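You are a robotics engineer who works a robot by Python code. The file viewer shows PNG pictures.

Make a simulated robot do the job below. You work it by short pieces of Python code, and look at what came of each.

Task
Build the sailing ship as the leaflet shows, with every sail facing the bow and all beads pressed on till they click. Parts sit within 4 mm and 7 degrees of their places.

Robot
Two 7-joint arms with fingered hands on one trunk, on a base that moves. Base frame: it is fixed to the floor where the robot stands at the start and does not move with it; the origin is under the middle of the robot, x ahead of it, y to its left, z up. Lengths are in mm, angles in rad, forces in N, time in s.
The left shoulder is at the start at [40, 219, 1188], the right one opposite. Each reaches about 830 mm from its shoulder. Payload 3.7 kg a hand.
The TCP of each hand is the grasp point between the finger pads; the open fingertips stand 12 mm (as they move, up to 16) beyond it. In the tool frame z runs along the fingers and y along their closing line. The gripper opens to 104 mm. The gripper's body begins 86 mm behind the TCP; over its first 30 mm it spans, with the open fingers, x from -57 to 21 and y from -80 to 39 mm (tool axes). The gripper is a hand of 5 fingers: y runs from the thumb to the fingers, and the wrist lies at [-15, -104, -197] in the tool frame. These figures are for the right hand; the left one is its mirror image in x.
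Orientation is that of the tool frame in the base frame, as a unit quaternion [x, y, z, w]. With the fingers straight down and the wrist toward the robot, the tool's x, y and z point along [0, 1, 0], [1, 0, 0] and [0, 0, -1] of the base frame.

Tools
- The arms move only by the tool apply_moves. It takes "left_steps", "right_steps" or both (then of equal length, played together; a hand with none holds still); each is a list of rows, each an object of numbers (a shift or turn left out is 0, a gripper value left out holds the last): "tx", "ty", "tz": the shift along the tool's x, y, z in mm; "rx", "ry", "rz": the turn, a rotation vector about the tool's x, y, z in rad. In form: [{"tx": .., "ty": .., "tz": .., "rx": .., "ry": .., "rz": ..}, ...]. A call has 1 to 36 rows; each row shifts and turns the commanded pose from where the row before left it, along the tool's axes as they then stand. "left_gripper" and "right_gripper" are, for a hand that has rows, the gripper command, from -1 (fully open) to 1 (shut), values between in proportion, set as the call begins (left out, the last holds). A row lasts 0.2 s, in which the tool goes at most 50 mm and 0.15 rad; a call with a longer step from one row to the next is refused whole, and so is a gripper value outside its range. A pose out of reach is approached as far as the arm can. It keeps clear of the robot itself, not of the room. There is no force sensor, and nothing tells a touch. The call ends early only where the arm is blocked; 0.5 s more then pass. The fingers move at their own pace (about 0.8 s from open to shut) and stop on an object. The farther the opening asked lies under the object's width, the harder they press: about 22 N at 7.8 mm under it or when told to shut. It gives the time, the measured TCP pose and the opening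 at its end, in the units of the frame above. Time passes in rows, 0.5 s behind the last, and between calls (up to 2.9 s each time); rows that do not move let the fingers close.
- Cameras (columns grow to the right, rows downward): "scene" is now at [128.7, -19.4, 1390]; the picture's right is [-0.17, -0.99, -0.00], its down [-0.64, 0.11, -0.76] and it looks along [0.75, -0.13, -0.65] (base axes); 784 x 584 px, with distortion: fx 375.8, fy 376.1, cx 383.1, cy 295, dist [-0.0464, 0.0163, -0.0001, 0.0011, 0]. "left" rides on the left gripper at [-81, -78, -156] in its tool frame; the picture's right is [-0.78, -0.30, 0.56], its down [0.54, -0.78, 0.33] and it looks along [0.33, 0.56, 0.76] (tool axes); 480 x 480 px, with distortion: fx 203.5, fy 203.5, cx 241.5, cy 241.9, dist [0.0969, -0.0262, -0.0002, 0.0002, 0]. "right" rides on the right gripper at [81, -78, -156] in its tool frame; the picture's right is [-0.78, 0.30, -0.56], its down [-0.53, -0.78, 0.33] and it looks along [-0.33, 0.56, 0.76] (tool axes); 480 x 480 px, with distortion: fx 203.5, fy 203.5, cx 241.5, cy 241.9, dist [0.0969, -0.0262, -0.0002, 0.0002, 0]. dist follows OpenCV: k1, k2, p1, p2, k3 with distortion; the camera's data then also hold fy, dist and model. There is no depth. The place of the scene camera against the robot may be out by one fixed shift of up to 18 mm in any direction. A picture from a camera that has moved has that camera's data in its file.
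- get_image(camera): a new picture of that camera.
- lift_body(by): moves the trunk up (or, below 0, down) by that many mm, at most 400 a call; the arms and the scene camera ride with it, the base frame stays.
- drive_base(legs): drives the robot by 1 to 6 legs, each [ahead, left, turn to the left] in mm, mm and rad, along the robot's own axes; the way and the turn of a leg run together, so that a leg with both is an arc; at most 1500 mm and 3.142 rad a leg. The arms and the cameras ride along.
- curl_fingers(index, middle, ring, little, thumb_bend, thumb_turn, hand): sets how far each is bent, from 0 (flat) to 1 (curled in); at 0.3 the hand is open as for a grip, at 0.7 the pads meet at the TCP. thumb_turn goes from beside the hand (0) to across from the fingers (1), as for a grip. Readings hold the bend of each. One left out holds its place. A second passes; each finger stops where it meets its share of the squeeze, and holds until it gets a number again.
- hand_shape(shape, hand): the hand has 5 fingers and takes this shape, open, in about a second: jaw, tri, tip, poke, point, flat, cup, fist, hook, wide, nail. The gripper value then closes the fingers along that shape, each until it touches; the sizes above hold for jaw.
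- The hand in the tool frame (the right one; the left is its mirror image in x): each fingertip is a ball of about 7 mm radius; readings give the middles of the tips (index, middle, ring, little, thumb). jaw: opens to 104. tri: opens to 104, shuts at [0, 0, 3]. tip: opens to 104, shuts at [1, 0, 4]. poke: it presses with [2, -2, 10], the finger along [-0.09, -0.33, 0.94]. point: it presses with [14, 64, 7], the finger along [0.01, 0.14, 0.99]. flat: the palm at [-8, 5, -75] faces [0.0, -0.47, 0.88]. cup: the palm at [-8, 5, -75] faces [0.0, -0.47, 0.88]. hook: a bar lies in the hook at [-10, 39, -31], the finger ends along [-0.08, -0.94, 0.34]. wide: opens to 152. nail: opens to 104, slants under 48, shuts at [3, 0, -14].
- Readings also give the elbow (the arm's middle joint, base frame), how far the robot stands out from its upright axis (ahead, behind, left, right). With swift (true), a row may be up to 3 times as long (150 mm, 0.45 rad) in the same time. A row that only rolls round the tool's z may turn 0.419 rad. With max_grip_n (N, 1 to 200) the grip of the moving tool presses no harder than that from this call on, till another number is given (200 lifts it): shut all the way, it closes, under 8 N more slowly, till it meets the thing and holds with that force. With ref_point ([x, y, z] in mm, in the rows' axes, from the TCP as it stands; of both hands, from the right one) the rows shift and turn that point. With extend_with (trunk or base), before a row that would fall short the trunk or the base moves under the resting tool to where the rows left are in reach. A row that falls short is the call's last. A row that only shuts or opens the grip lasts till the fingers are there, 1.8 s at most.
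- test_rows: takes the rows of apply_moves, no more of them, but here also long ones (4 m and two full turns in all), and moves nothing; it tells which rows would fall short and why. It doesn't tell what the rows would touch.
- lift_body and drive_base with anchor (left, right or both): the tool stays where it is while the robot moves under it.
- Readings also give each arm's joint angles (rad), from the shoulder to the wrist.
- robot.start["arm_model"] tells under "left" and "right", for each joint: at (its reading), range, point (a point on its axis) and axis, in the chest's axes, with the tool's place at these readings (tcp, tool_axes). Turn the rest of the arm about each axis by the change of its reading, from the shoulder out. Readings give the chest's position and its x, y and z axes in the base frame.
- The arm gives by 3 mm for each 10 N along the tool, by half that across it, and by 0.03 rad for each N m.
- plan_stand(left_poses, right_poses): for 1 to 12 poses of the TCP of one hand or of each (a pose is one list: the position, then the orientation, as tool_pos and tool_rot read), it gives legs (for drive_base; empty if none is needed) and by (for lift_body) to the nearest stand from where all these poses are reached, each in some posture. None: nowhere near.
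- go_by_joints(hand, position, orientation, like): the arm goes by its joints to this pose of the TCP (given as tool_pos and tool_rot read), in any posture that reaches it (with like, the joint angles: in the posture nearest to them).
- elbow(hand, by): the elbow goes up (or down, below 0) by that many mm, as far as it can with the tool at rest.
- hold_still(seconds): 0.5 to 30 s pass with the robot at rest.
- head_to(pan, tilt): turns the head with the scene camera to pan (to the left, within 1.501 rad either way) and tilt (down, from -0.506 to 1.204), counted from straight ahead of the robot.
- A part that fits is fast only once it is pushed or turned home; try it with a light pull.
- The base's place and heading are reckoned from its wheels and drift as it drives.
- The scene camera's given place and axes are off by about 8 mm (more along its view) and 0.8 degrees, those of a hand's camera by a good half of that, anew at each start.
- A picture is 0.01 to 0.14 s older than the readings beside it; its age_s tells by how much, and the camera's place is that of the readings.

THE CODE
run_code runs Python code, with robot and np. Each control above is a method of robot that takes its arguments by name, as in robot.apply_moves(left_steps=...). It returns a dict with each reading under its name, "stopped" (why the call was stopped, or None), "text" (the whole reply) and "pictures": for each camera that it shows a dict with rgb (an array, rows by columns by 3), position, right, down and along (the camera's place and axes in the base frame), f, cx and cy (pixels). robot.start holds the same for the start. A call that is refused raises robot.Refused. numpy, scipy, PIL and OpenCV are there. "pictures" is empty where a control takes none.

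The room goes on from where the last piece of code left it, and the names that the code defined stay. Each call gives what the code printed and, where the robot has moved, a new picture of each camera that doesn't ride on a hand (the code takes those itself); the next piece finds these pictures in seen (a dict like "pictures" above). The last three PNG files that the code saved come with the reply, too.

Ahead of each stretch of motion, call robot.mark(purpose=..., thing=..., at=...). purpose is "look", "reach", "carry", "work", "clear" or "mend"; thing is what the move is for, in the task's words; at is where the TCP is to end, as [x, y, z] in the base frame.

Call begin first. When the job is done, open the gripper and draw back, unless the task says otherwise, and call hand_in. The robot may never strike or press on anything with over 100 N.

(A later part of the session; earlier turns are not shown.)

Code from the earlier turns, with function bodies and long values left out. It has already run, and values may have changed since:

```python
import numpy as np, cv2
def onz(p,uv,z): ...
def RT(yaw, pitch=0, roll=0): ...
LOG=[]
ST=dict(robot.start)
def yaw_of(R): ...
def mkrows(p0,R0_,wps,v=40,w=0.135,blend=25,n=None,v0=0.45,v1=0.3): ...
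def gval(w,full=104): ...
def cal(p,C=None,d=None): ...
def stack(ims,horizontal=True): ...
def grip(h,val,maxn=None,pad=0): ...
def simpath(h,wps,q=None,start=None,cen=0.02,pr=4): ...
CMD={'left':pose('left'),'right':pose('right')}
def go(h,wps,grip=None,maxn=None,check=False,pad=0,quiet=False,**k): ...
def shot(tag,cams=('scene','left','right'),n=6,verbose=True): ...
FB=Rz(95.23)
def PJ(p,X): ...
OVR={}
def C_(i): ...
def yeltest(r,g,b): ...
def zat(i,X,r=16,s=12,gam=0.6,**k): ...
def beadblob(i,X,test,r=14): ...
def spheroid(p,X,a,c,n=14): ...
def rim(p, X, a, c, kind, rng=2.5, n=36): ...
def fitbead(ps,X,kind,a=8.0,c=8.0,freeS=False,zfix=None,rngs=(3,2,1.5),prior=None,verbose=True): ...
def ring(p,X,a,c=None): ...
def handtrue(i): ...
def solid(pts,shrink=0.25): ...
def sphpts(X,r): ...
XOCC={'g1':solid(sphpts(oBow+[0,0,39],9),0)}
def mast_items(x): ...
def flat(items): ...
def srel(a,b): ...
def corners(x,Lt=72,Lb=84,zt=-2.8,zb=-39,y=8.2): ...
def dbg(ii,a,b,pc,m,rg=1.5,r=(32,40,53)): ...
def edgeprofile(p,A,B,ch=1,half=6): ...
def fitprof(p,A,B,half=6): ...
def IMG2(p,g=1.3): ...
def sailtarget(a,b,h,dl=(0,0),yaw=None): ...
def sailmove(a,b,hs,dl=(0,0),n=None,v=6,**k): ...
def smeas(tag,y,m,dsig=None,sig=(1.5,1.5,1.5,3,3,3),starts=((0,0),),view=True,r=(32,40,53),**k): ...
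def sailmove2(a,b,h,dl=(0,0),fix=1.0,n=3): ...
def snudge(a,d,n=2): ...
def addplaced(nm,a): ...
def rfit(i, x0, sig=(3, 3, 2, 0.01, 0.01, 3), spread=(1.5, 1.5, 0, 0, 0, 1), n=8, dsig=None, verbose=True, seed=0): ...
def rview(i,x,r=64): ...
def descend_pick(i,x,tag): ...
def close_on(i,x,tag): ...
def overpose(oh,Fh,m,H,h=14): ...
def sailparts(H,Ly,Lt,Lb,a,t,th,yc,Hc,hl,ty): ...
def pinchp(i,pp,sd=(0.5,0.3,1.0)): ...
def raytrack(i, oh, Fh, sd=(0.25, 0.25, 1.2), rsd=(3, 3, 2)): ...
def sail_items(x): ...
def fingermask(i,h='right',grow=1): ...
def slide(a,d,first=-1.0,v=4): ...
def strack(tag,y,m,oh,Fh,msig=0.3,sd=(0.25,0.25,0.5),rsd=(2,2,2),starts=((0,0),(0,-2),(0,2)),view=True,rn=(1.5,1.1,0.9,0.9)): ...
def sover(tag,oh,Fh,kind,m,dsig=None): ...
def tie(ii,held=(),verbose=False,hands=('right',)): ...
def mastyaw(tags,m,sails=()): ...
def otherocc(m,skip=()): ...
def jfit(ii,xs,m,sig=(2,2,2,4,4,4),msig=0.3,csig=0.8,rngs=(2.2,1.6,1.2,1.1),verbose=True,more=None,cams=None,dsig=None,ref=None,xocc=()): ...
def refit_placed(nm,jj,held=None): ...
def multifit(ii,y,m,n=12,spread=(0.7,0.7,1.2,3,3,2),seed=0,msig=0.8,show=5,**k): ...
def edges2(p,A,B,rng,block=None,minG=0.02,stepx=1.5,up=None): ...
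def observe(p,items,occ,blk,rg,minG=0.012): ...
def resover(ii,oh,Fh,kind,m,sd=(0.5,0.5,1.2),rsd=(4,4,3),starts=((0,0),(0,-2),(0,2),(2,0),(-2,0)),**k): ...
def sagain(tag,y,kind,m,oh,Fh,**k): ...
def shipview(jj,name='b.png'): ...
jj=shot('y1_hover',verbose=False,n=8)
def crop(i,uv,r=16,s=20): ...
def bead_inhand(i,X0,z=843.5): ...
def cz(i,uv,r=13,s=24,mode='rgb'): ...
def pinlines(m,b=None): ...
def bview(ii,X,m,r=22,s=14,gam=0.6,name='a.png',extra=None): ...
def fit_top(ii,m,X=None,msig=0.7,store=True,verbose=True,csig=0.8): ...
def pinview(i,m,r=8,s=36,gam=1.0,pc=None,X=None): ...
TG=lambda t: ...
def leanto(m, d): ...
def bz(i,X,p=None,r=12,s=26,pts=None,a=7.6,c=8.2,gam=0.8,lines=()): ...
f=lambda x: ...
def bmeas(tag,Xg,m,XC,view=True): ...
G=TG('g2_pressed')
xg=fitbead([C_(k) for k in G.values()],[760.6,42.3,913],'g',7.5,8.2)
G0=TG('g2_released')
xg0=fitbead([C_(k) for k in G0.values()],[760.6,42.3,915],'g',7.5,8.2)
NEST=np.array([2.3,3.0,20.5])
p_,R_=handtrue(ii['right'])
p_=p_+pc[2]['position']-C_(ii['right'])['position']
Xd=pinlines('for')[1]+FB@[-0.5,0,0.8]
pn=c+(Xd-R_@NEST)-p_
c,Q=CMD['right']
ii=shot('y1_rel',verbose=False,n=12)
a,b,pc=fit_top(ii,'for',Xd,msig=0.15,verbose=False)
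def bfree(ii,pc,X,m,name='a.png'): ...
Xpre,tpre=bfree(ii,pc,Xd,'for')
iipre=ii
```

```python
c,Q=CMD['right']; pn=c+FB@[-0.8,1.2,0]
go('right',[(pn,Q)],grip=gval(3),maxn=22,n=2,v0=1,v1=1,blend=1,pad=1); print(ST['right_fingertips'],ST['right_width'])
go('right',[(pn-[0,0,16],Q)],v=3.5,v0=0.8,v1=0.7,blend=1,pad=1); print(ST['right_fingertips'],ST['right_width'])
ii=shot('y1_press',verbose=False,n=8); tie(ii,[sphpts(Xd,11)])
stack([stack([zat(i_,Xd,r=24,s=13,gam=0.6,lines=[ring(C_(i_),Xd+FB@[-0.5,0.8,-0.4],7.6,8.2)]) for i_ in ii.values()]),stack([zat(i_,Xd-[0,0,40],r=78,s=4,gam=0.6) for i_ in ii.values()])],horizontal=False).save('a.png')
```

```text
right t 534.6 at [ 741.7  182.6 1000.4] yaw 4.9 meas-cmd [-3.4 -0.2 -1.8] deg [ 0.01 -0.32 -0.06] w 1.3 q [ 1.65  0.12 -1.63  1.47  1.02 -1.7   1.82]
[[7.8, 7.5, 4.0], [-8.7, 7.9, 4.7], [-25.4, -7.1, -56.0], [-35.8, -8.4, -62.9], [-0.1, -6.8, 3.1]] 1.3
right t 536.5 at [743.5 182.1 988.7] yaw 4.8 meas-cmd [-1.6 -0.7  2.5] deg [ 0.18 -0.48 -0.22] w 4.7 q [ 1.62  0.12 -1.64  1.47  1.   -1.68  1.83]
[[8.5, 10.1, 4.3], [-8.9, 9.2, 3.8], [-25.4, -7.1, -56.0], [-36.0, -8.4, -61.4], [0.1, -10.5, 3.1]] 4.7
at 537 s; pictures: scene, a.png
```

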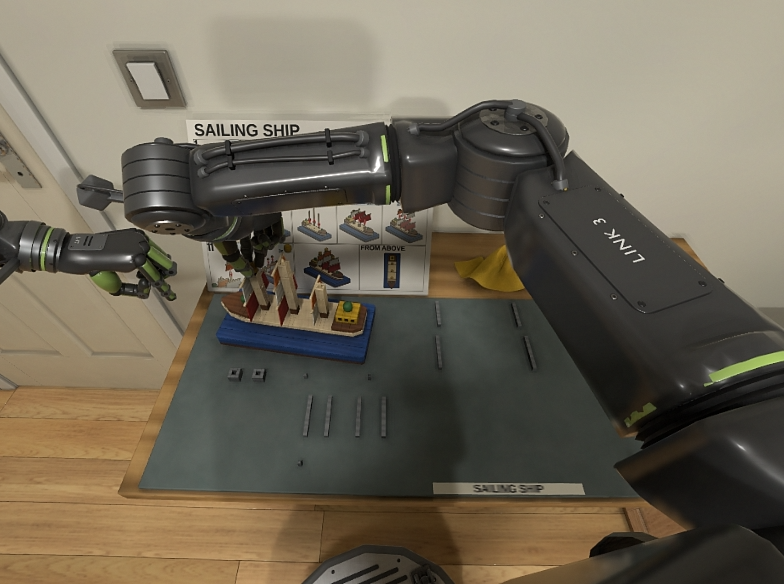

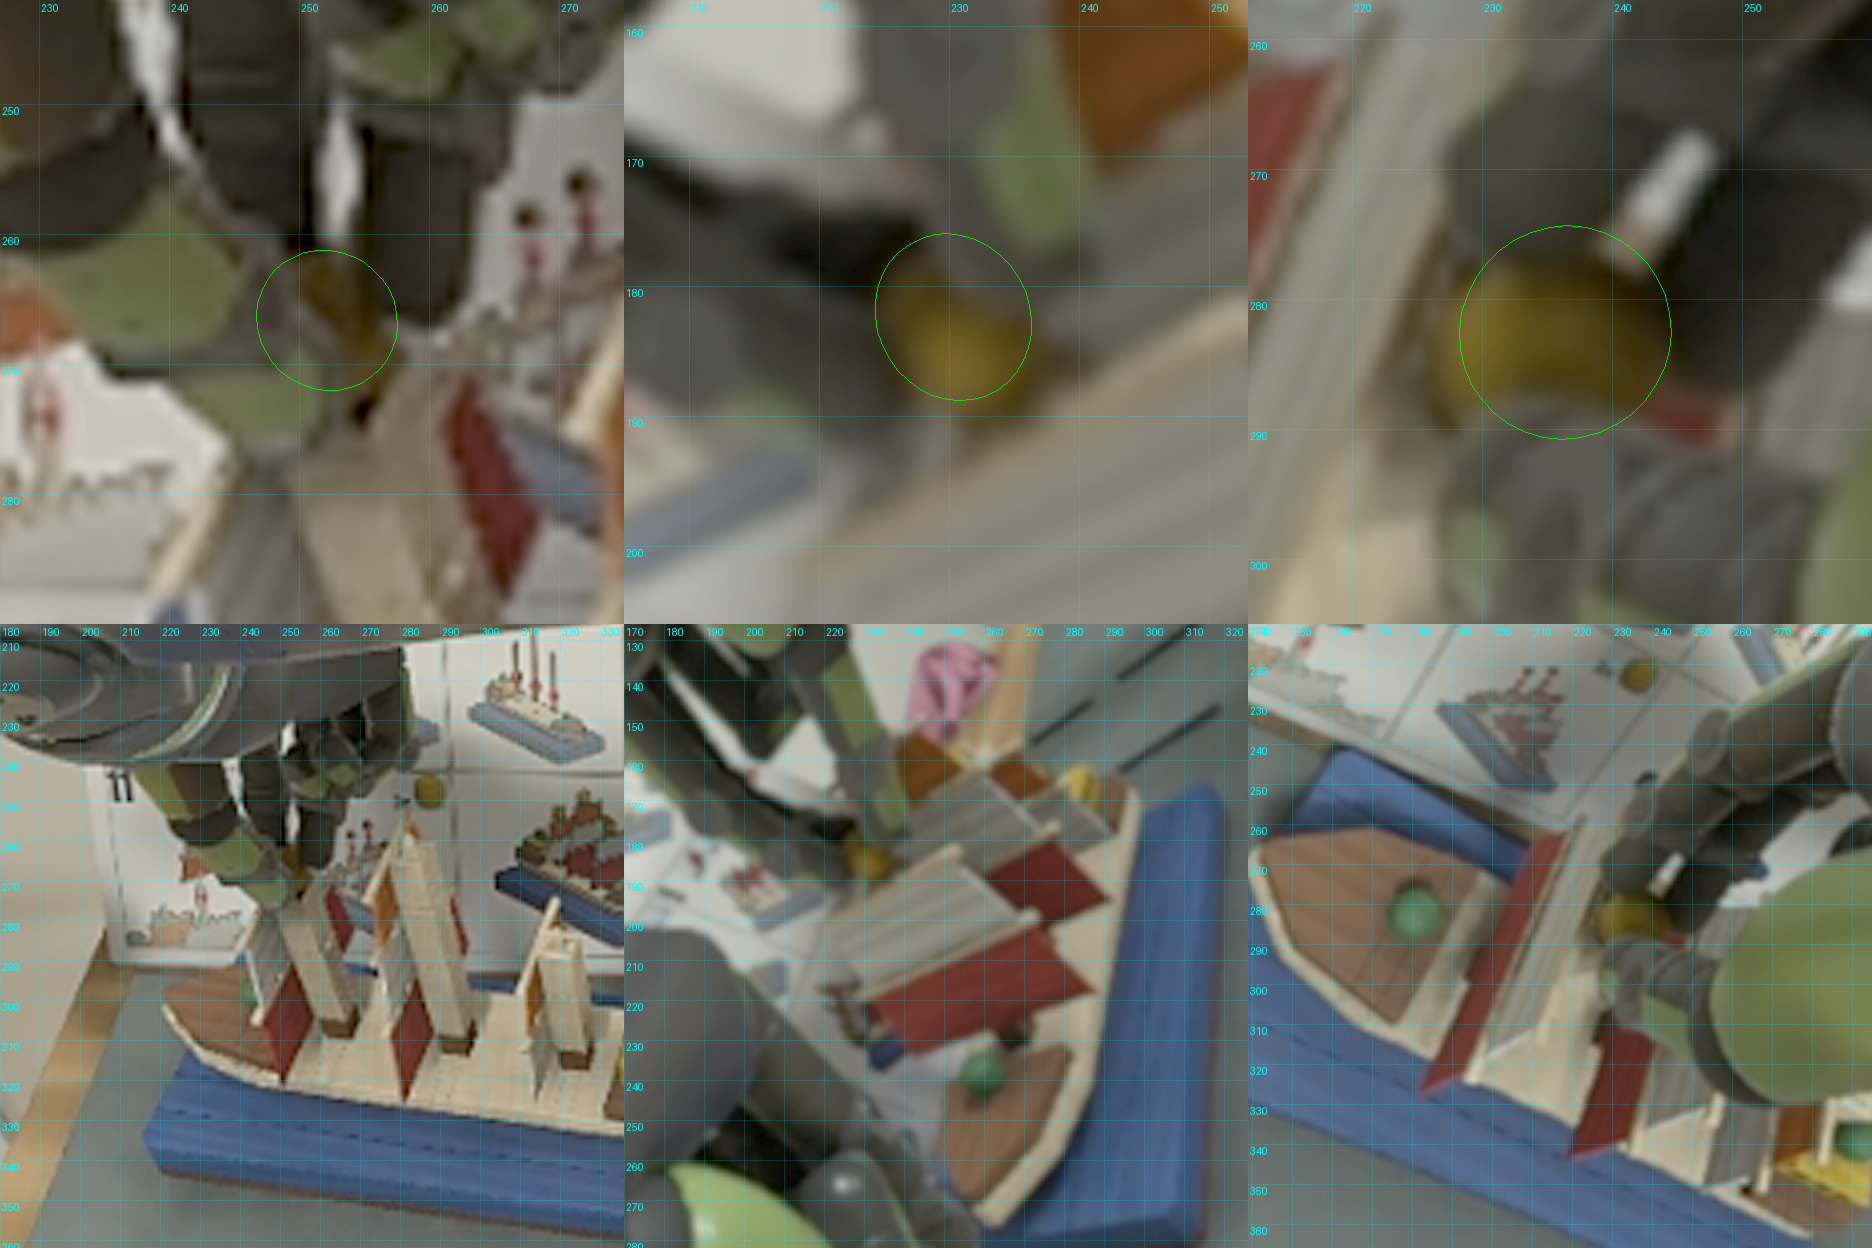

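```python
c,Q=CMD['right']; iip1=ii
go('right',[(c-[0,0,4],Q)],grip=1.0,maxn=22,n=3,v0=1,v1=1,blend=1,pad=1); print(ST['right_fingertips'],ST['right_width'])
ii=shot('y1_press2',verbose=False,n=8); tie(ii,[sphpts(Xd,11)])
stack([stack([zat(i_,Xd,r=24,s=13,gam=0.6,lines=[ring(C_(i_),Xd+FB@[-0.5,0.8,-0.4],7.6,8.2)]) for i_ in ii.values()]),stack([zat(i_,Xd-[0,0,40],r=78,s=4,gam=0.6) for i_ in ii.values()])],horizontal=False).save('a.png')
```

```text
right t 537.8 at [741.4 183.4 988. ] yaw 4.8 meas-cmd [-3.7  0.6  5.8] deg [ 0.44 -0.71 -0.22] w 2.9 q [ 1.63  0.12 -1.65  1.47  1.   -1.68  1.83]
[[10.5, 6.9, 3.8], [-8.4, 2.1, 0.5], [-25.3, -6.1, -65.0], [-36.8, -6.0, -70.9], [-1.6, 0.0, -0.9]] 2.9
at 538 s; pictures: scene, a.png
```

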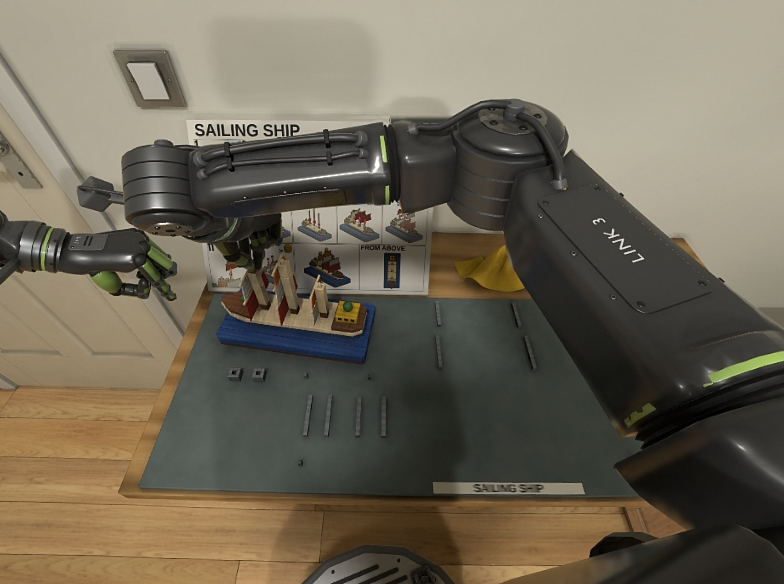

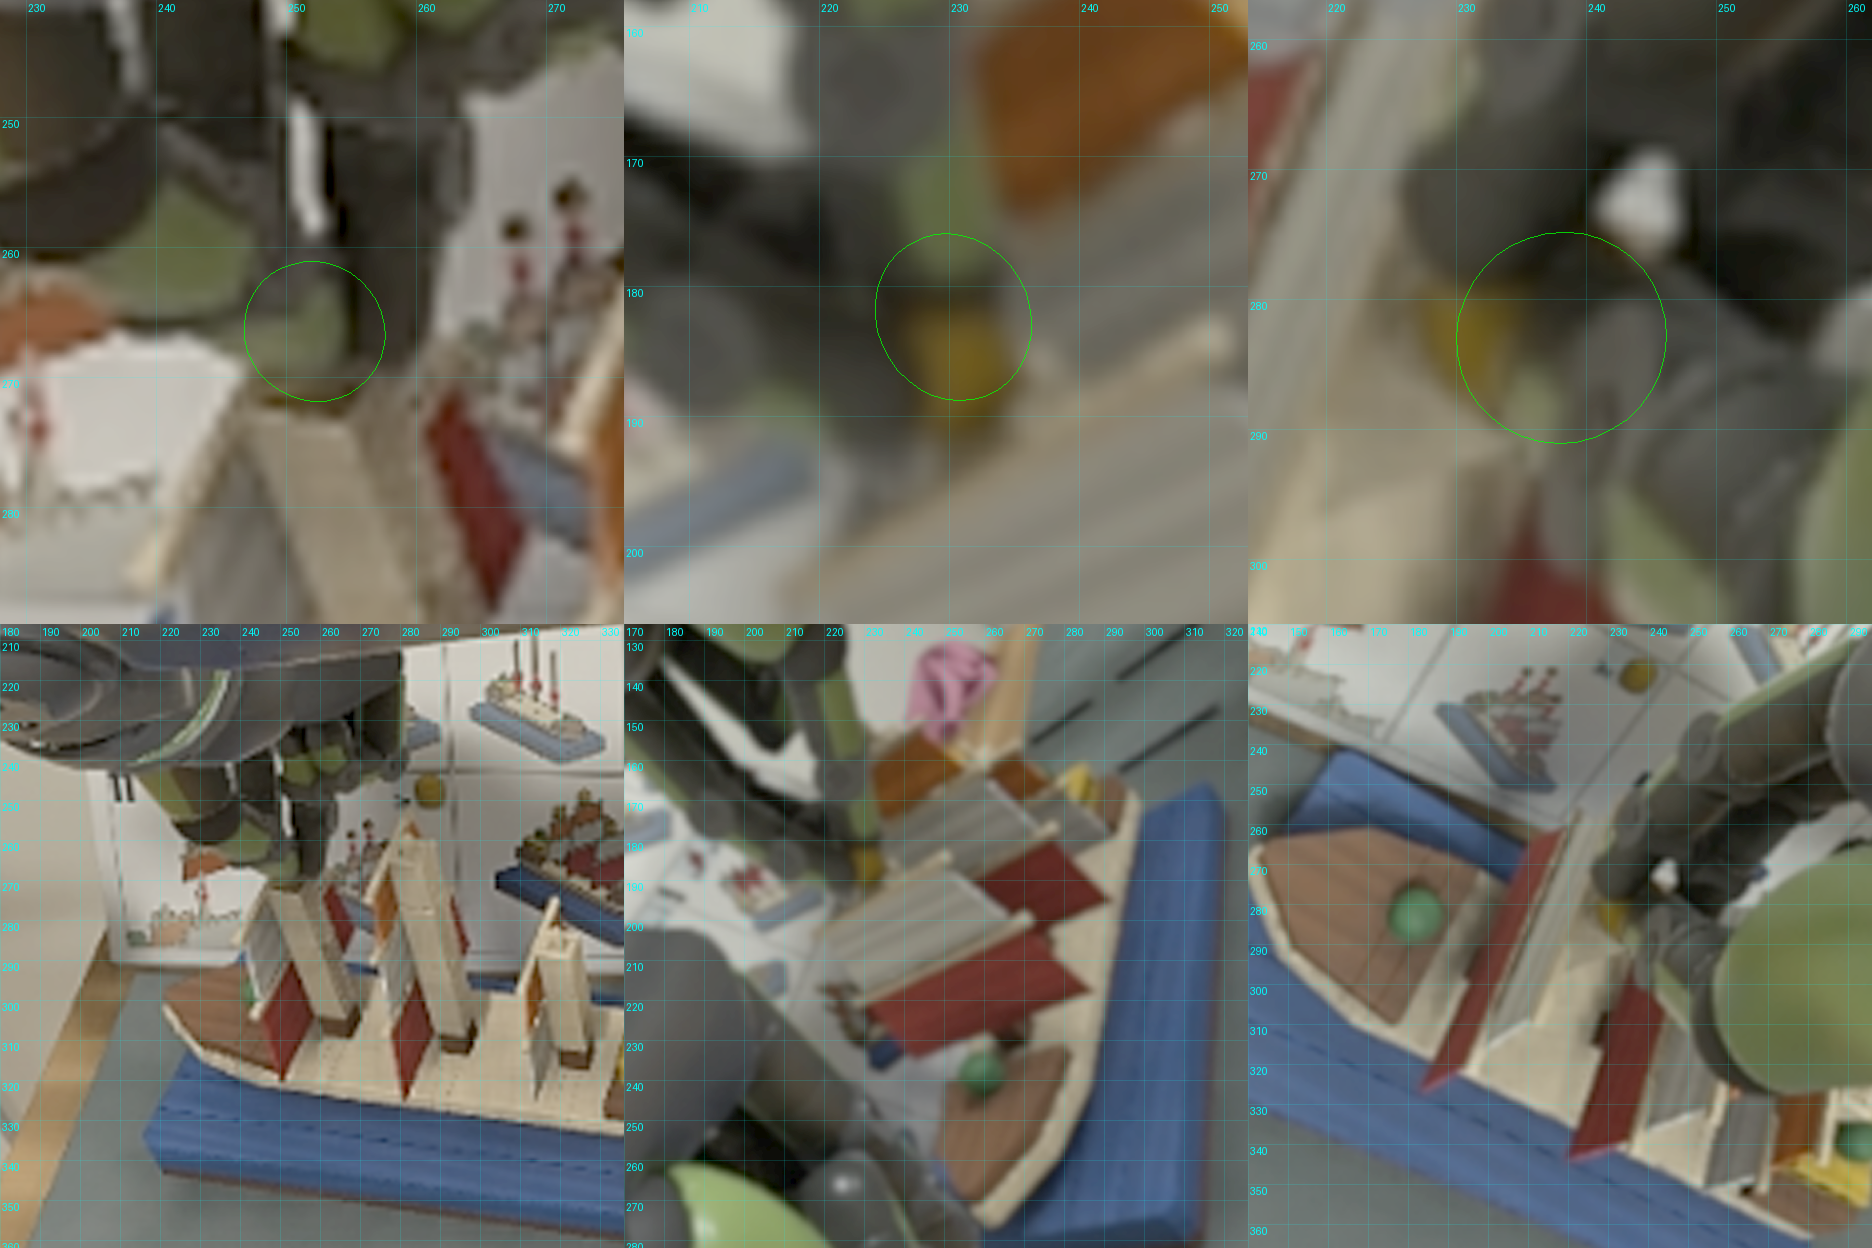

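```python
c,Q=CMD['right']
go('right',[(c+[0,0,11],Q)],n=3,v0=1,v1=1,blend=1)
go('right',[(c+FB@[0.8,-2.5,12],Q)],grip=gval(28),n=3,v0=1,v1=1,blend=1,pad=1); print(ST['right_fingertips'],ST['right_width'])
ii=shot('y1_after',verbose=False,n=12); tie(ii,[sphpts(Xd,11)])
a,b,pc=fit_top(ii,'for',Xd,msig=0.6,verbose=False); print('sail top - shoulder',np.round(FB.T@(a[:3]-pinlines('for')[0]),2),np.round(a[3:6],1))
Xpost,tpost=bfree(ii,pc,Xd,'for')
print('bead above sail top: before %.2f after %.2f'%(Xpre[2]-pinlines('for')[0][2]-0.17,Xpost[2]-a[2]))
stack([stack([zat(i_,Xd,r=18,s=17,gam=0.6) for i_ in S_.values()]) for S_ in (iipre,ii)],horizontal=False).save('b.png')
```

```text
right t 539.1 at [742.  182.3 993.8] yaw 4.9 meas-cmd [-3.1 -0.5  0.6] deg [ 0.18 -0.32 -0.06] w 0.0 q [ 1.64  0.12 -1.64  1.47  1.01 -1.69  1.82]
right t 540.6 at [743.1 182.5 994.7] yaw 4.9 meas-cmd [-4.4 -1.4  0.5] deg [ 0.1  -0.4  -0.06] w 27.7 q [ 1.64  0.12 -1.64  1.47  1.01 -1.69  1.82]
[[9.1, 20.9, 4.2], [-8.3, 21.9, 4.0], [-25.2, -7.7, -55.7], [-36.0, -8.3, -61.7], [0.6, -21.8, 2.6]] 27.7
sail top - shoulder [-1.68  0.53 -0.37] [ 0.6 -1.6  6.5]
bead - pin top [-0.27 -0.07 -1.63] in hand [ 1.59  3.41 18.32] [[252.51, 267.38, np.float64(-0.28), 36], [230.35, 184.14, np.float64(-0.86), 36], [232.41, 284.27, np.float64(-0.0), 36]]
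bead above sail top: before 8.03 after 7.44
at 541 s; pictures: scene, a.png, b.png
```

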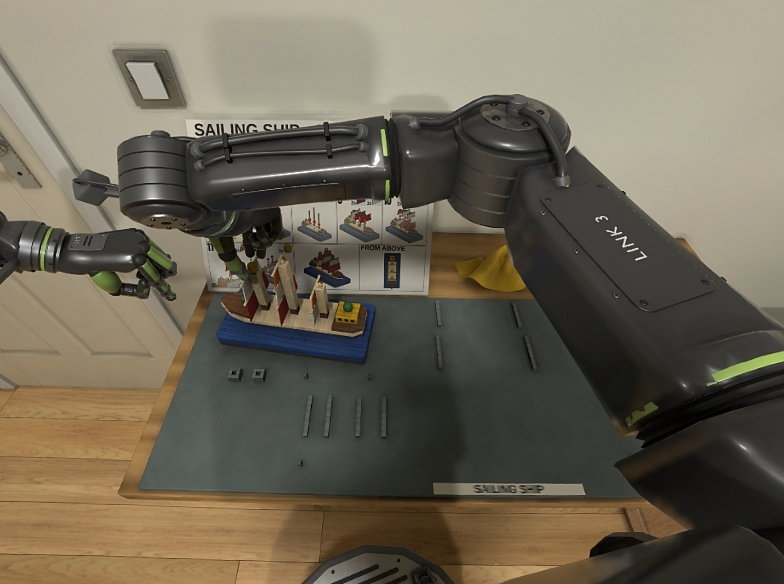

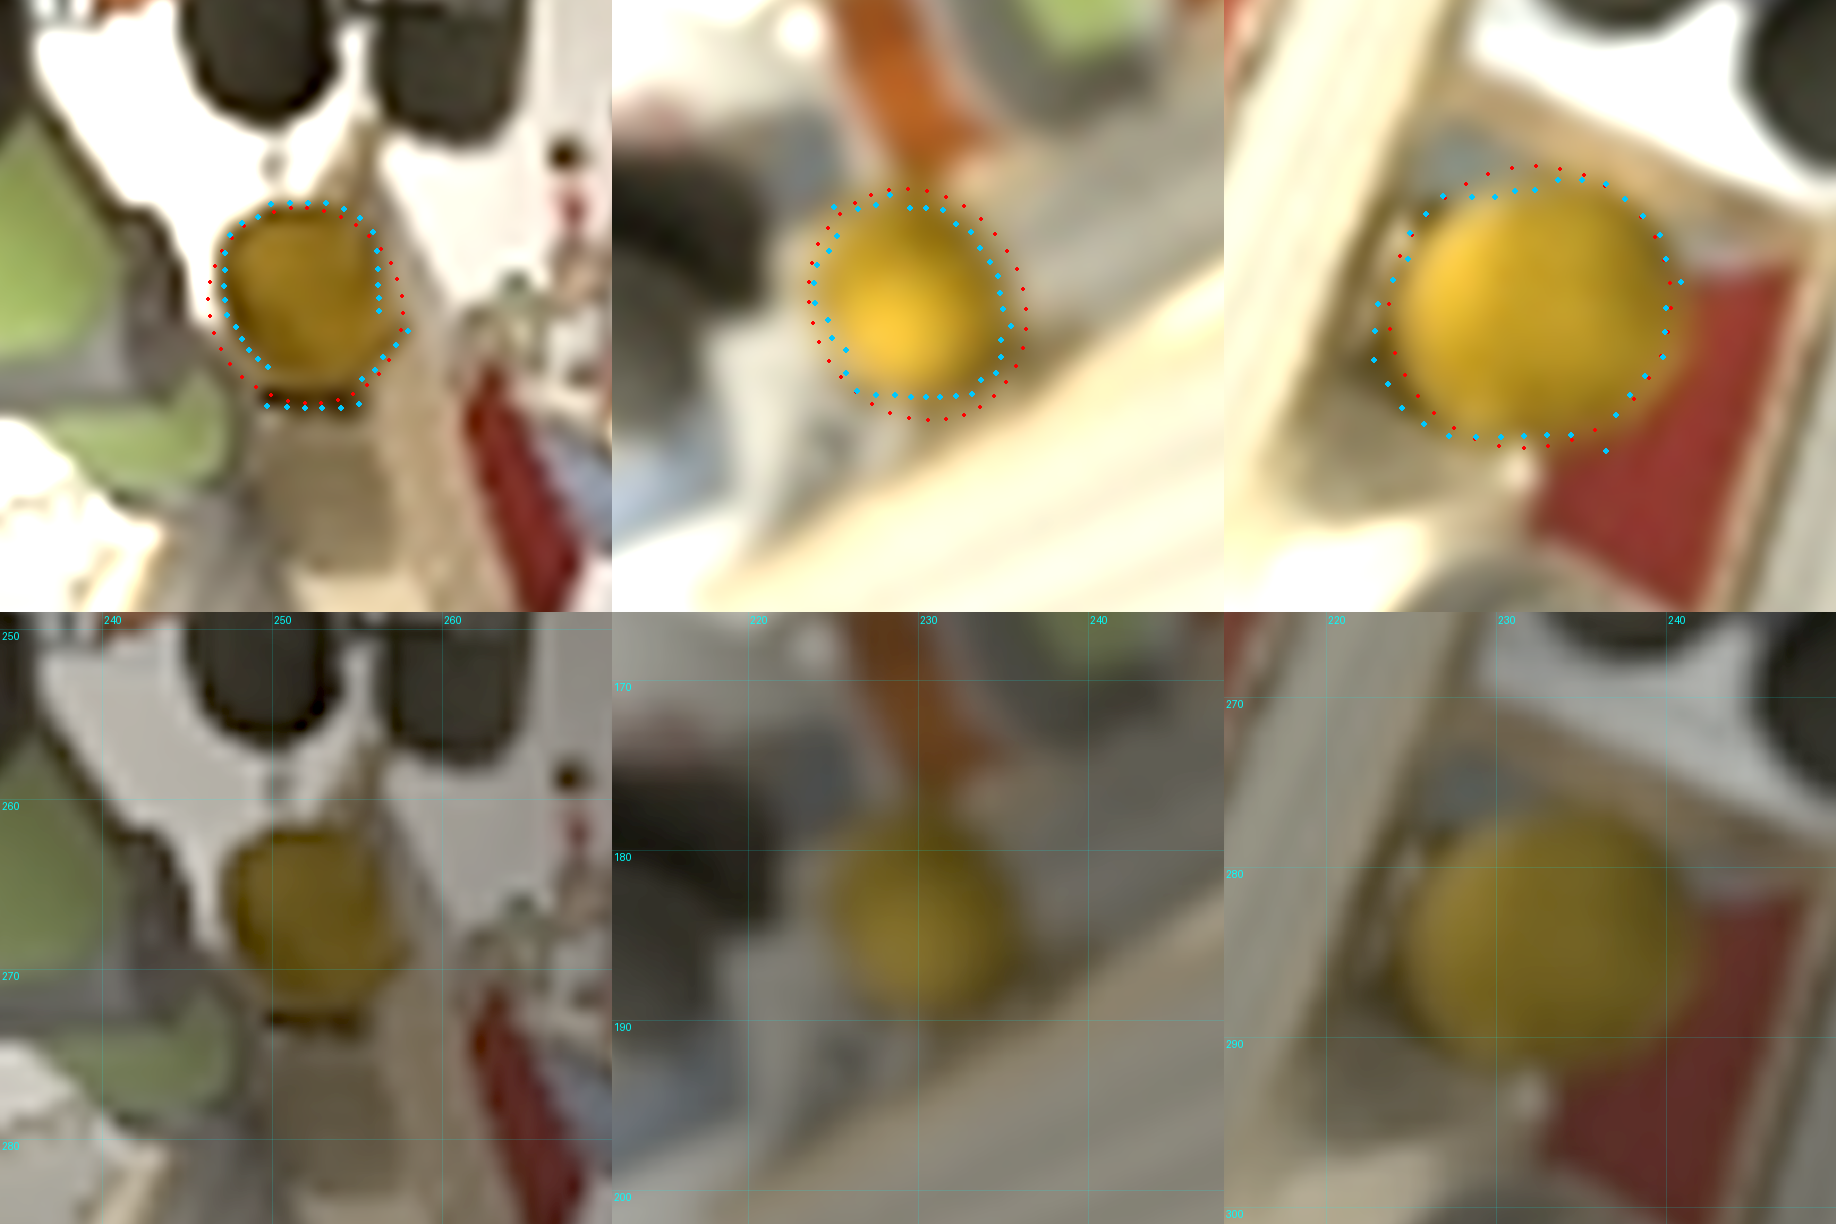

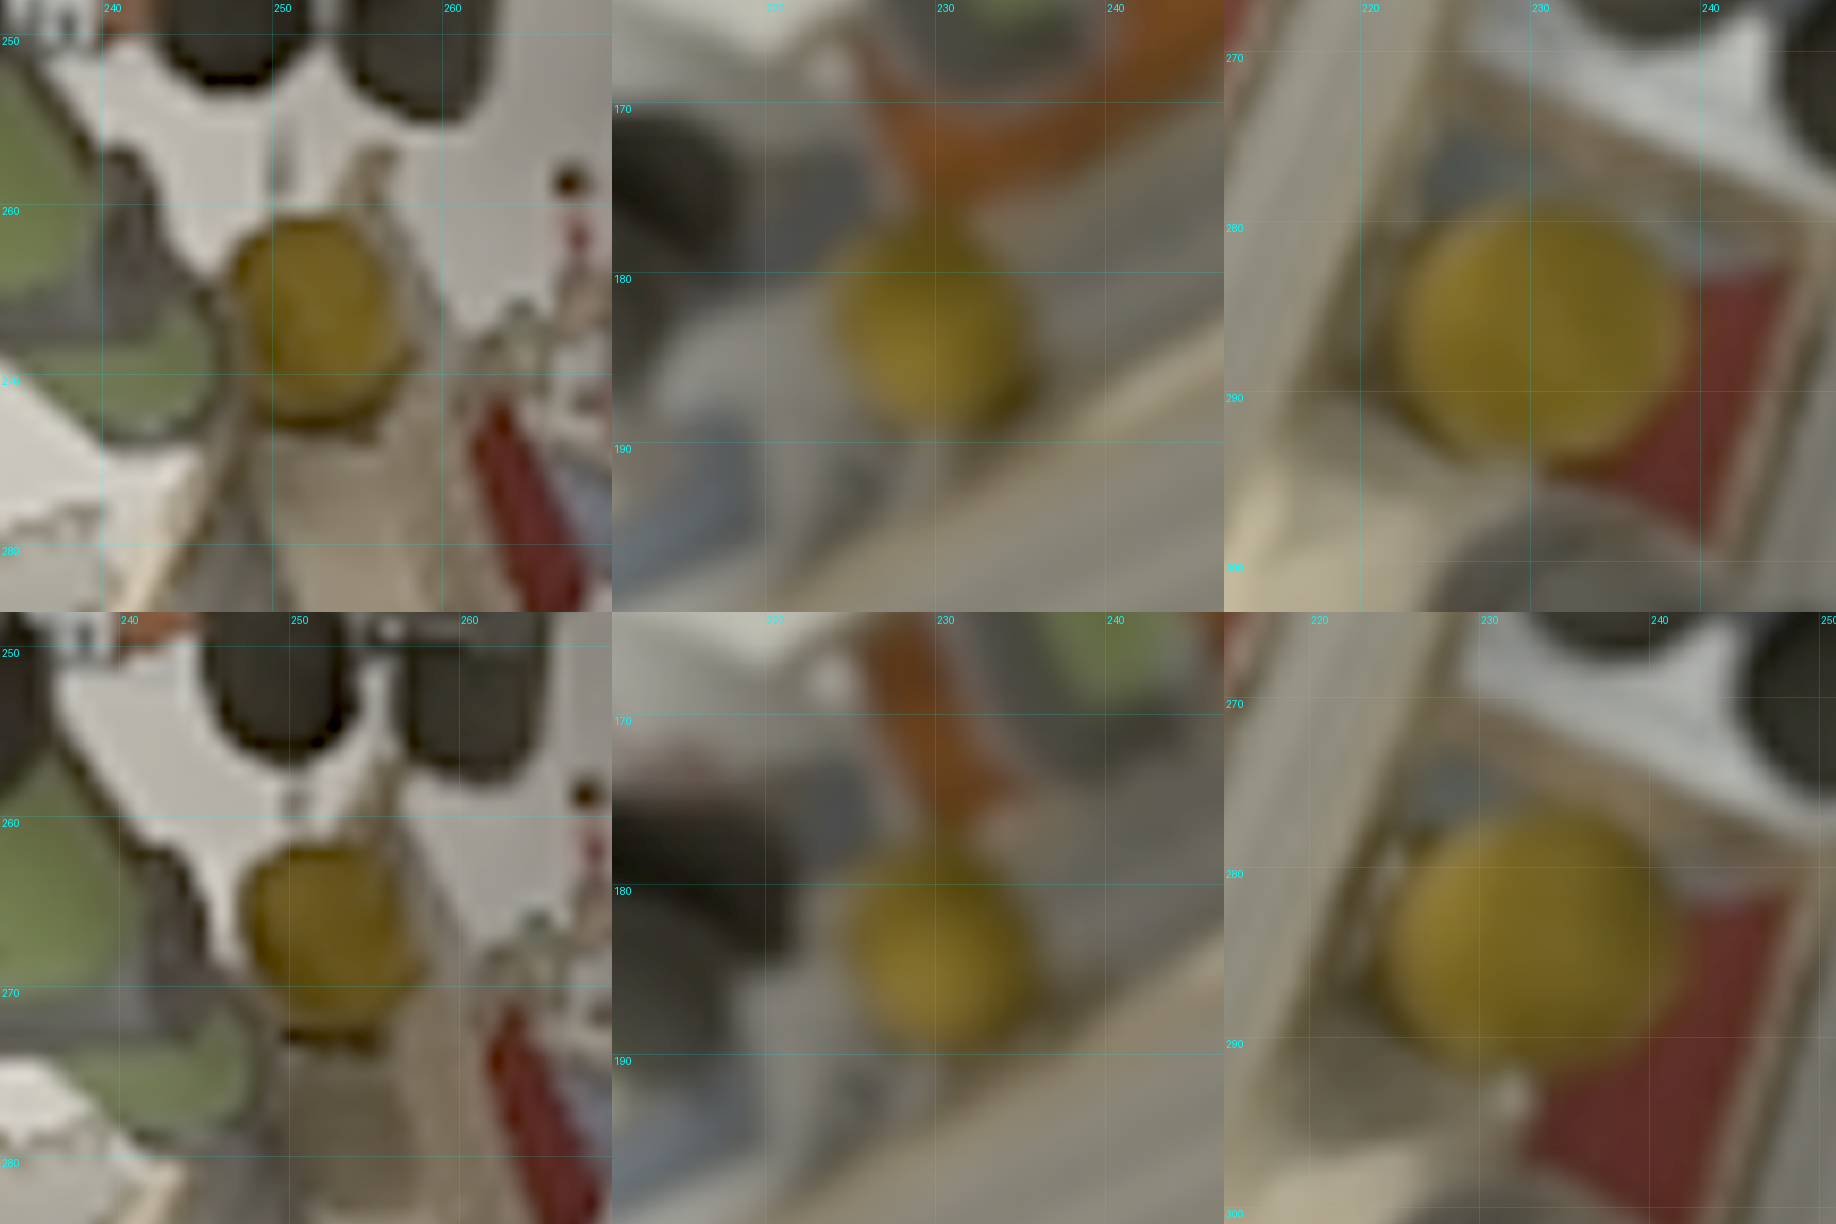

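```python
c,Q=CMD['right']; iipost=ii; apost=a.copy()
d=Q@(tpost-np.array([1.5,1.3,7.8])); print(np.round(d,2))
robot.mark(purpose='work',thing='yellow bead (light pull)',at=[float(v) for v in c+d])
go('right',[(c+np.r_[d[:2],-3],Q),(c+d,Q)],v=4,blend=1)
grip('right',1.0,3,pad=1)
ii0=shot('y1_pull0',cams=('scene','left'),verbose=False,n=8)
c,Q=CMD['right']
go('right',[(c+[0,0,3.5],Q)],n=2,v0=1,v1=1,blend=1,pad=1); print(ST['right_fingertips'],ST['right_width'])
ii=shot('y1_pull1',verbose=False,n=8); tie(ii,[sphpts(Xd,11)]); tie(ii0,[sphpts(Xd,11)])
Xm=pinlines('for')[0]-[0,0,35]
stack([stack([zat(S_[k],Xm,r=48,s=9,gam=0.6) for k in ('scene','left')]) for S_ in (ii0,ii)],horizontal=False).save('a.png')
```

```text
[  2.1    0.27 -10.52]
right t 541.9 at [746.8 182.5 983.7] yaw 4.8 meas-cmd [-2.8 -1.6 -0. ] deg [ 0.01 -0.32 -0.22] w 27.2 q [ 1.62  0.12 -1.65  1.46  0.99 -1.67  1.82]
right [746.8 182.6 983.8] yaw 4.9 z-axis [ 0.004  0.002 -1.   ] w 4.8 q [ 1.62  0.12 -1.65  1.46  0.99 -1.67  1.82] elbow [716.8, -124.5, 1199.6]
t 543.4 stopped None chest [293.3, -118.2, 1186.8]
[[8.6, 11.1, 4.2], [-9.3, 11.9, 4.3], [-25.2, -6.6, -59.2], [-35.4, -8.2, -64.8], [-0.1, -11.0, 4.5]]
right t 544.1 at [746.2 183.5 987.4] yaw 4.9 meas-cmd [-3.4 -0.6  0.2] deg [ 0.09 -0.24 -0.06] w 4.9 q [ 1.62  0.12 -1.64  1.46  1.   -1.68  1.82]
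[[8.6, 11.1, 4.2], [-9.1, 10.6, 4.6], [-24.5, -6.4, -61.0], [-37.1, -7.7, -65.9], [-0.1, -11.0, 4.5]] 4.9
at 544 s; pictures: scene, a.png
```

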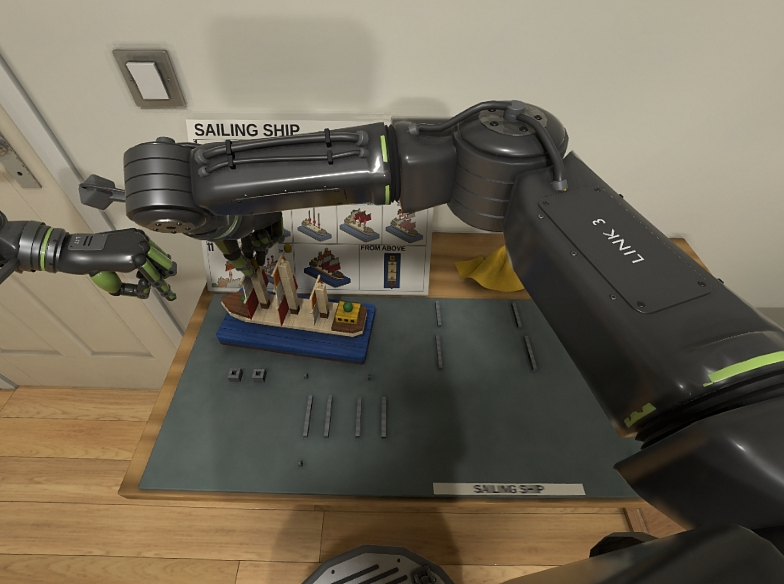

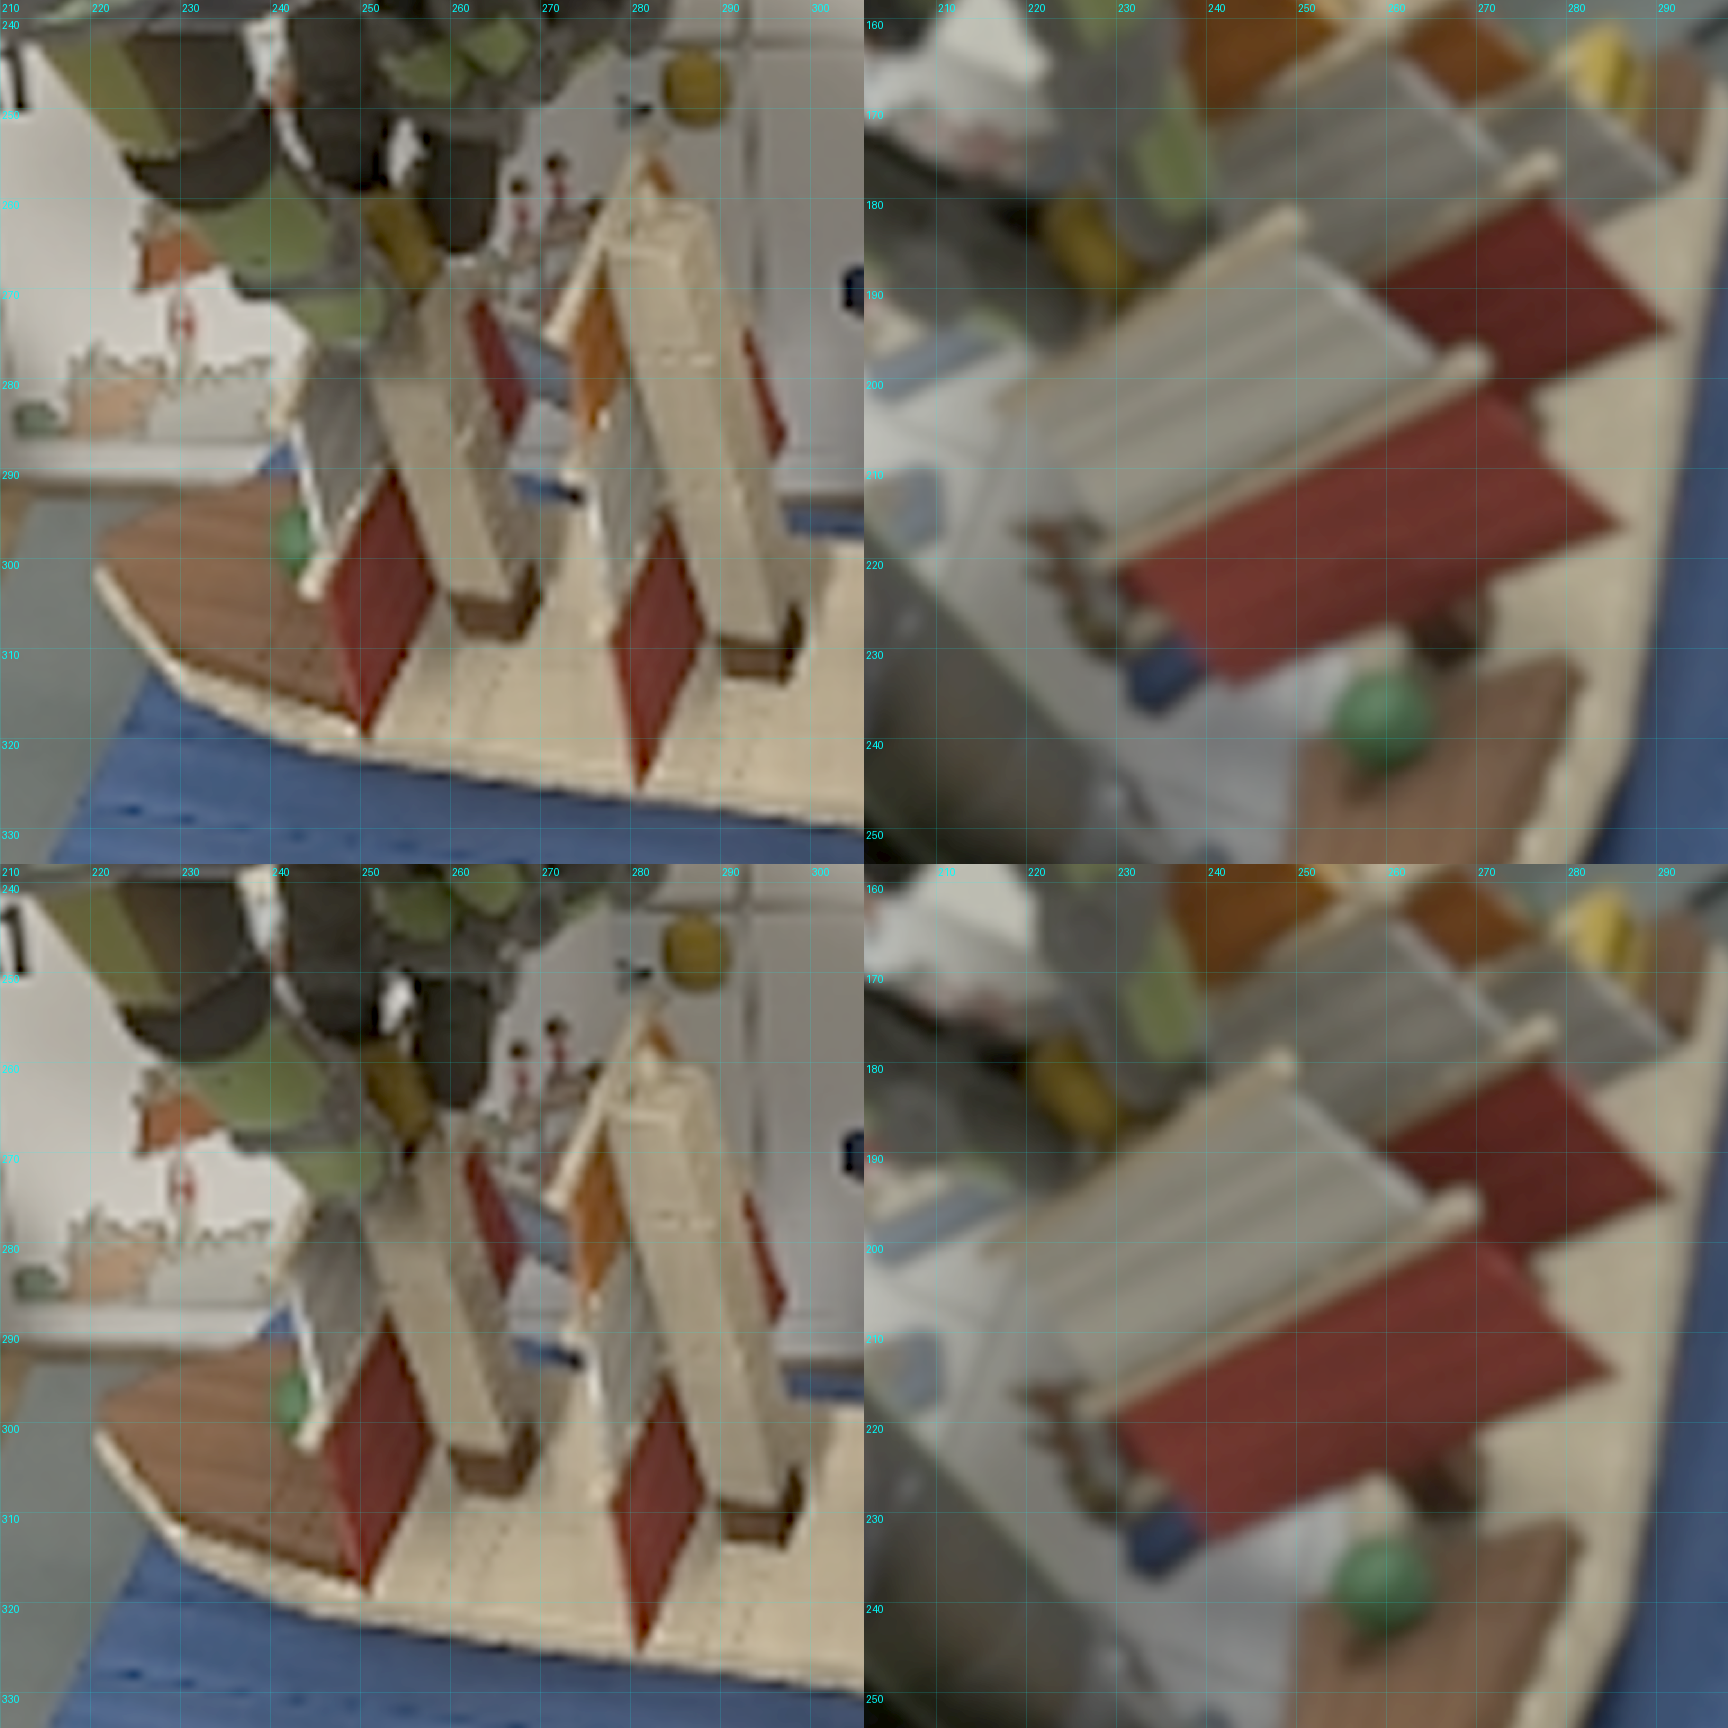

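```python
c,Q=CMD['right']
go('right',[(c-[0,0,3.8],Q)],n=2,v0=1,v1=1,blend=1)
c,Q=CMD['right']
robot.mark(purpose='clear',thing='yellow bead',at=[float(v) for v in c+[0,0,55]])
grip('right',gval(32))
XOCC['y_for']=solid(sphpts(Xpost,8.3)); BEADS={'for':Xpost.copy()}
for t_ in ('g1hover','g2_hover'):
    i_=TG(t_)['right']; print(t_,yaw_of(handtrue(i_)[1]),LOG[i_]['st']['right_joint angles'],np.round(handtrue(i_)[0]-LOG[i_]['st']['right_tool_pos'],1))
isc=TG('o2_hov'); print(isc)
i_=jj['scene']
i_=TG('ship_a')['scene']; r=beadblob(i_,[950,-545,843.5],yeltest,r=6); print(r,onz(C_(i_),r[0],843.5))
i_=TG('g1hover')['right']; r=beadblob(i_,[950,-545,843.5],yeltest,r=10); print(r, onz(C_(i_),r[0],843.5) if r else None)
for t_ in ('g2_hover','r1_hover','r2_hover','w1_hover','w3_hover','o1_hover','w2_hover','o2_hov'):
    i_=TG(t_)['right']
    try:
        r=beadblob(i_,[707,-652,843.5],yeltest,r=10); print(t_,r, np.round(onz(C_(i_),r[0],843.5),1) if r else None)
    except Exception as e: print(t_,e)
```

```text
right t 544.8 at [747.  183.6 982.8] yaw 4.8 meas-cmd [-2.6 -0.5 -0.6] deg [ 0.01 -0.32 -0.22] w 5.0 q [ 1.61  0.12 -1.66  1.46  0.99 -1.66  1.83]
right [746.9 183.7 982.7] yaw 4.9 z-axis [ 0.006  0.    -1.   ] w 30.3 q [ 1.61  0.12 -1.66  1.46  0.99 -1.66  1.83] elbow [720.2, -124.7, 1203.3]
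t 546.3 stopped None chest [293.7, -119.2, 1190.4]
[[8.5, 23.8, 3.9], [-9.3, 22.4, 4.7], [-25.2, -7.2, -55.3], [-37.0, -8.2, -61.8], [0.8, -24.6, 2.3]]
g1hover 0.2440558785476487 [1.791, 1.895, -2.087, 1.71, 1.061, -0.707, 0.648] [-0.5 -0.2  0.1]
g2_hover 42.01557384276743 [1.595, 2.545, -1.948, 1.649, 2.208, -0.963, -1.374] [ 1.  -0.6  1. ]
{'right': 577}
(array([684.17333333, 309.42666667]), np.int64(75)) [ 960.63731708 -548.06470671  843.5       ]
None None
g2_hover None None
r1_hover None None
r2_hover (array([149.80188679, 336.72012579]), np.int64(318)) [ 707.5 -650.3  843.5]
w1_hover None None
w3_hover None None
o1_hover None None
w2_hover None None
o2_hov None None
at 546 s; pictures: scene
```

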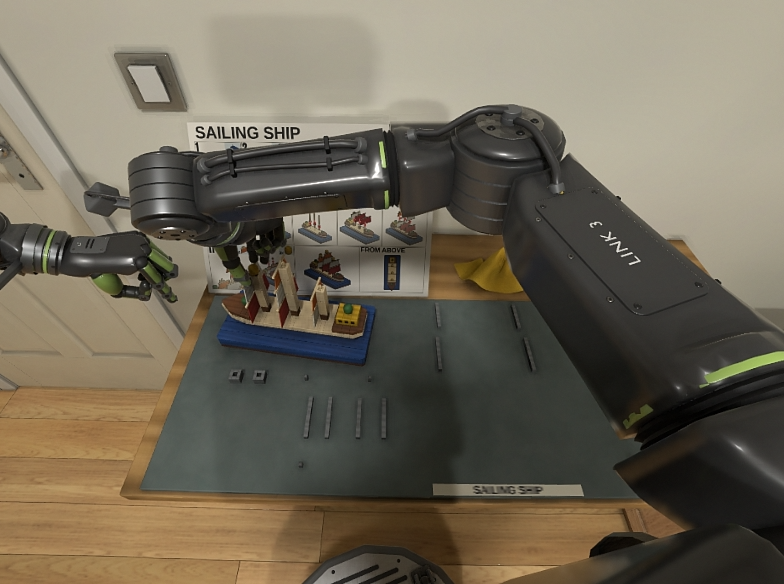

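```python
TB2=np.array([1.1,1.0,7.6])
Rb=RT(0); X2=np.array([954,-546,843.5]); ph=X2-Rb@TB2+[0.5,0.2,0]
c,Q=CMD['right']
wps=[(c+[0,0,56],Q),((765,50,1048),RT(8)),((820,-200,1005),RT(10)),((925,-470,935),RT(3)),(ph+[0,0,24],Rb)]
simpath('right',wps,pr=5)
rows=mkrows(*CMD['right'],wps); print(len(rows))
robot.mark(purpose='reach',thing='yellow bead',at=[float(v) for v in ph])
go('right',wps,check=True,pad=1)
jj=shot('y2_hover',verbose=False,n=10); i=jj['right']; OVR[i]=cal(LOG[i],d=np.zeros(6))
X,t=bead_inhand(i,X2)
tie({k:jj[k] for k in ('scene','left')},[])
shipview({k:jj[k] for k in ('scene','left')})
stack([crop(i,(225,290),60,6)]).save('a.png')
```

```text
[747. 184. 983.] 5 [ 1.62  0.11 -1.67  1.44  1.   -1.65  1.82] err 0.0 elbow [ 718. -123. 1204.]
[ 752.  164. 1040.] 5 [ 1.74  0.18 -1.64  1.52  1.11 -1.69  1.78] err 0.0 elbow [ 725. -144. 1243.]
[ 760.   91. 1045.] 7 [ 1.8   0.42 -1.68  1.81  1.15 -1.67  1.81] err 0.0 elbow [ 747. -216. 1258.]
[ 772.   17. 1042.] 8 [ 1.85  0.66 -1.74  2.03  1.14 -1.62  1.79] err 0.0 elbow [ 753. -293. 1262.]
[ 788.  -55. 1030.] 9 [ 1.88  0.92 -1.8   2.19  1.09 -1.56  1.71] err 0.0 elbow [ 742. -373. 1251.]
[ 804. -128. 1017.] 9 [ 1.89  1.19 -1.84  2.29  1.03 -1.48  1.54] err 0.0 elbow [ 709. -452. 1229.]
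[ 821. -200. 1004.] 10 [ 1.88  1.47 -1.86  2.32  0.99 -1.37  1.31] err 0.0 elbow [ 656. -518. 1202.]
[ 846. -268.  987.] 8 [ 1.85  1.68 -1.86  2.24  0.98 -1.25  1.09] err 0.0 elbow [ 605. -555. 1182.]
[ 873. -336.  970.] 6 [ 1.81  1.82 -1.86  2.1   1.02 -1.11  0.88] err 0.0 elbow [ 567. -574. 1173.]
[ 899. -404.  952.] 5 [ 1.78  1.88 -1.86  1.92  1.1  -0.97  0.67] err 0.0 elbow [ 548. -581. 1170.]
[ 925. -471.  931.] 3 [ 1.75  1.89 -1.89  1.68  1.23 -0.83  0.46] err 0.0 elbow [ 546. -582. 1171.]
[ 947. -529.  889.] 1 [ 1.72  1.82 -2.02  1.42  1.41 -0.63  0.27] err 0.0 elbow [ 564. -575. 1174.]
[ 954. -547.  875.] 0 [ 1.71  1.78 -2.08  1.32  1.52 -0.57  0.19] err 0.0 elbow [ 575. -571. 1176.]
23
right t 552.0 at [ 951.2 -547.   876.4] yaw 0.3 meas-cmd [-2.3 -0.1  1.3] deg [ 0.   -0.16  0.32] w 30.0 q [ 1.55  1.79 -1.94  1.36  1.52 -0.55  0.22]
bead [ 954.26 -543.3   843.5     8.21    9.5 ] n [36] med 0.40
blob [225.53 287.49] 206 in hand [ 1.39  1.75 31.77]
at 552 s; pictures: scene, b.png, a.png
```

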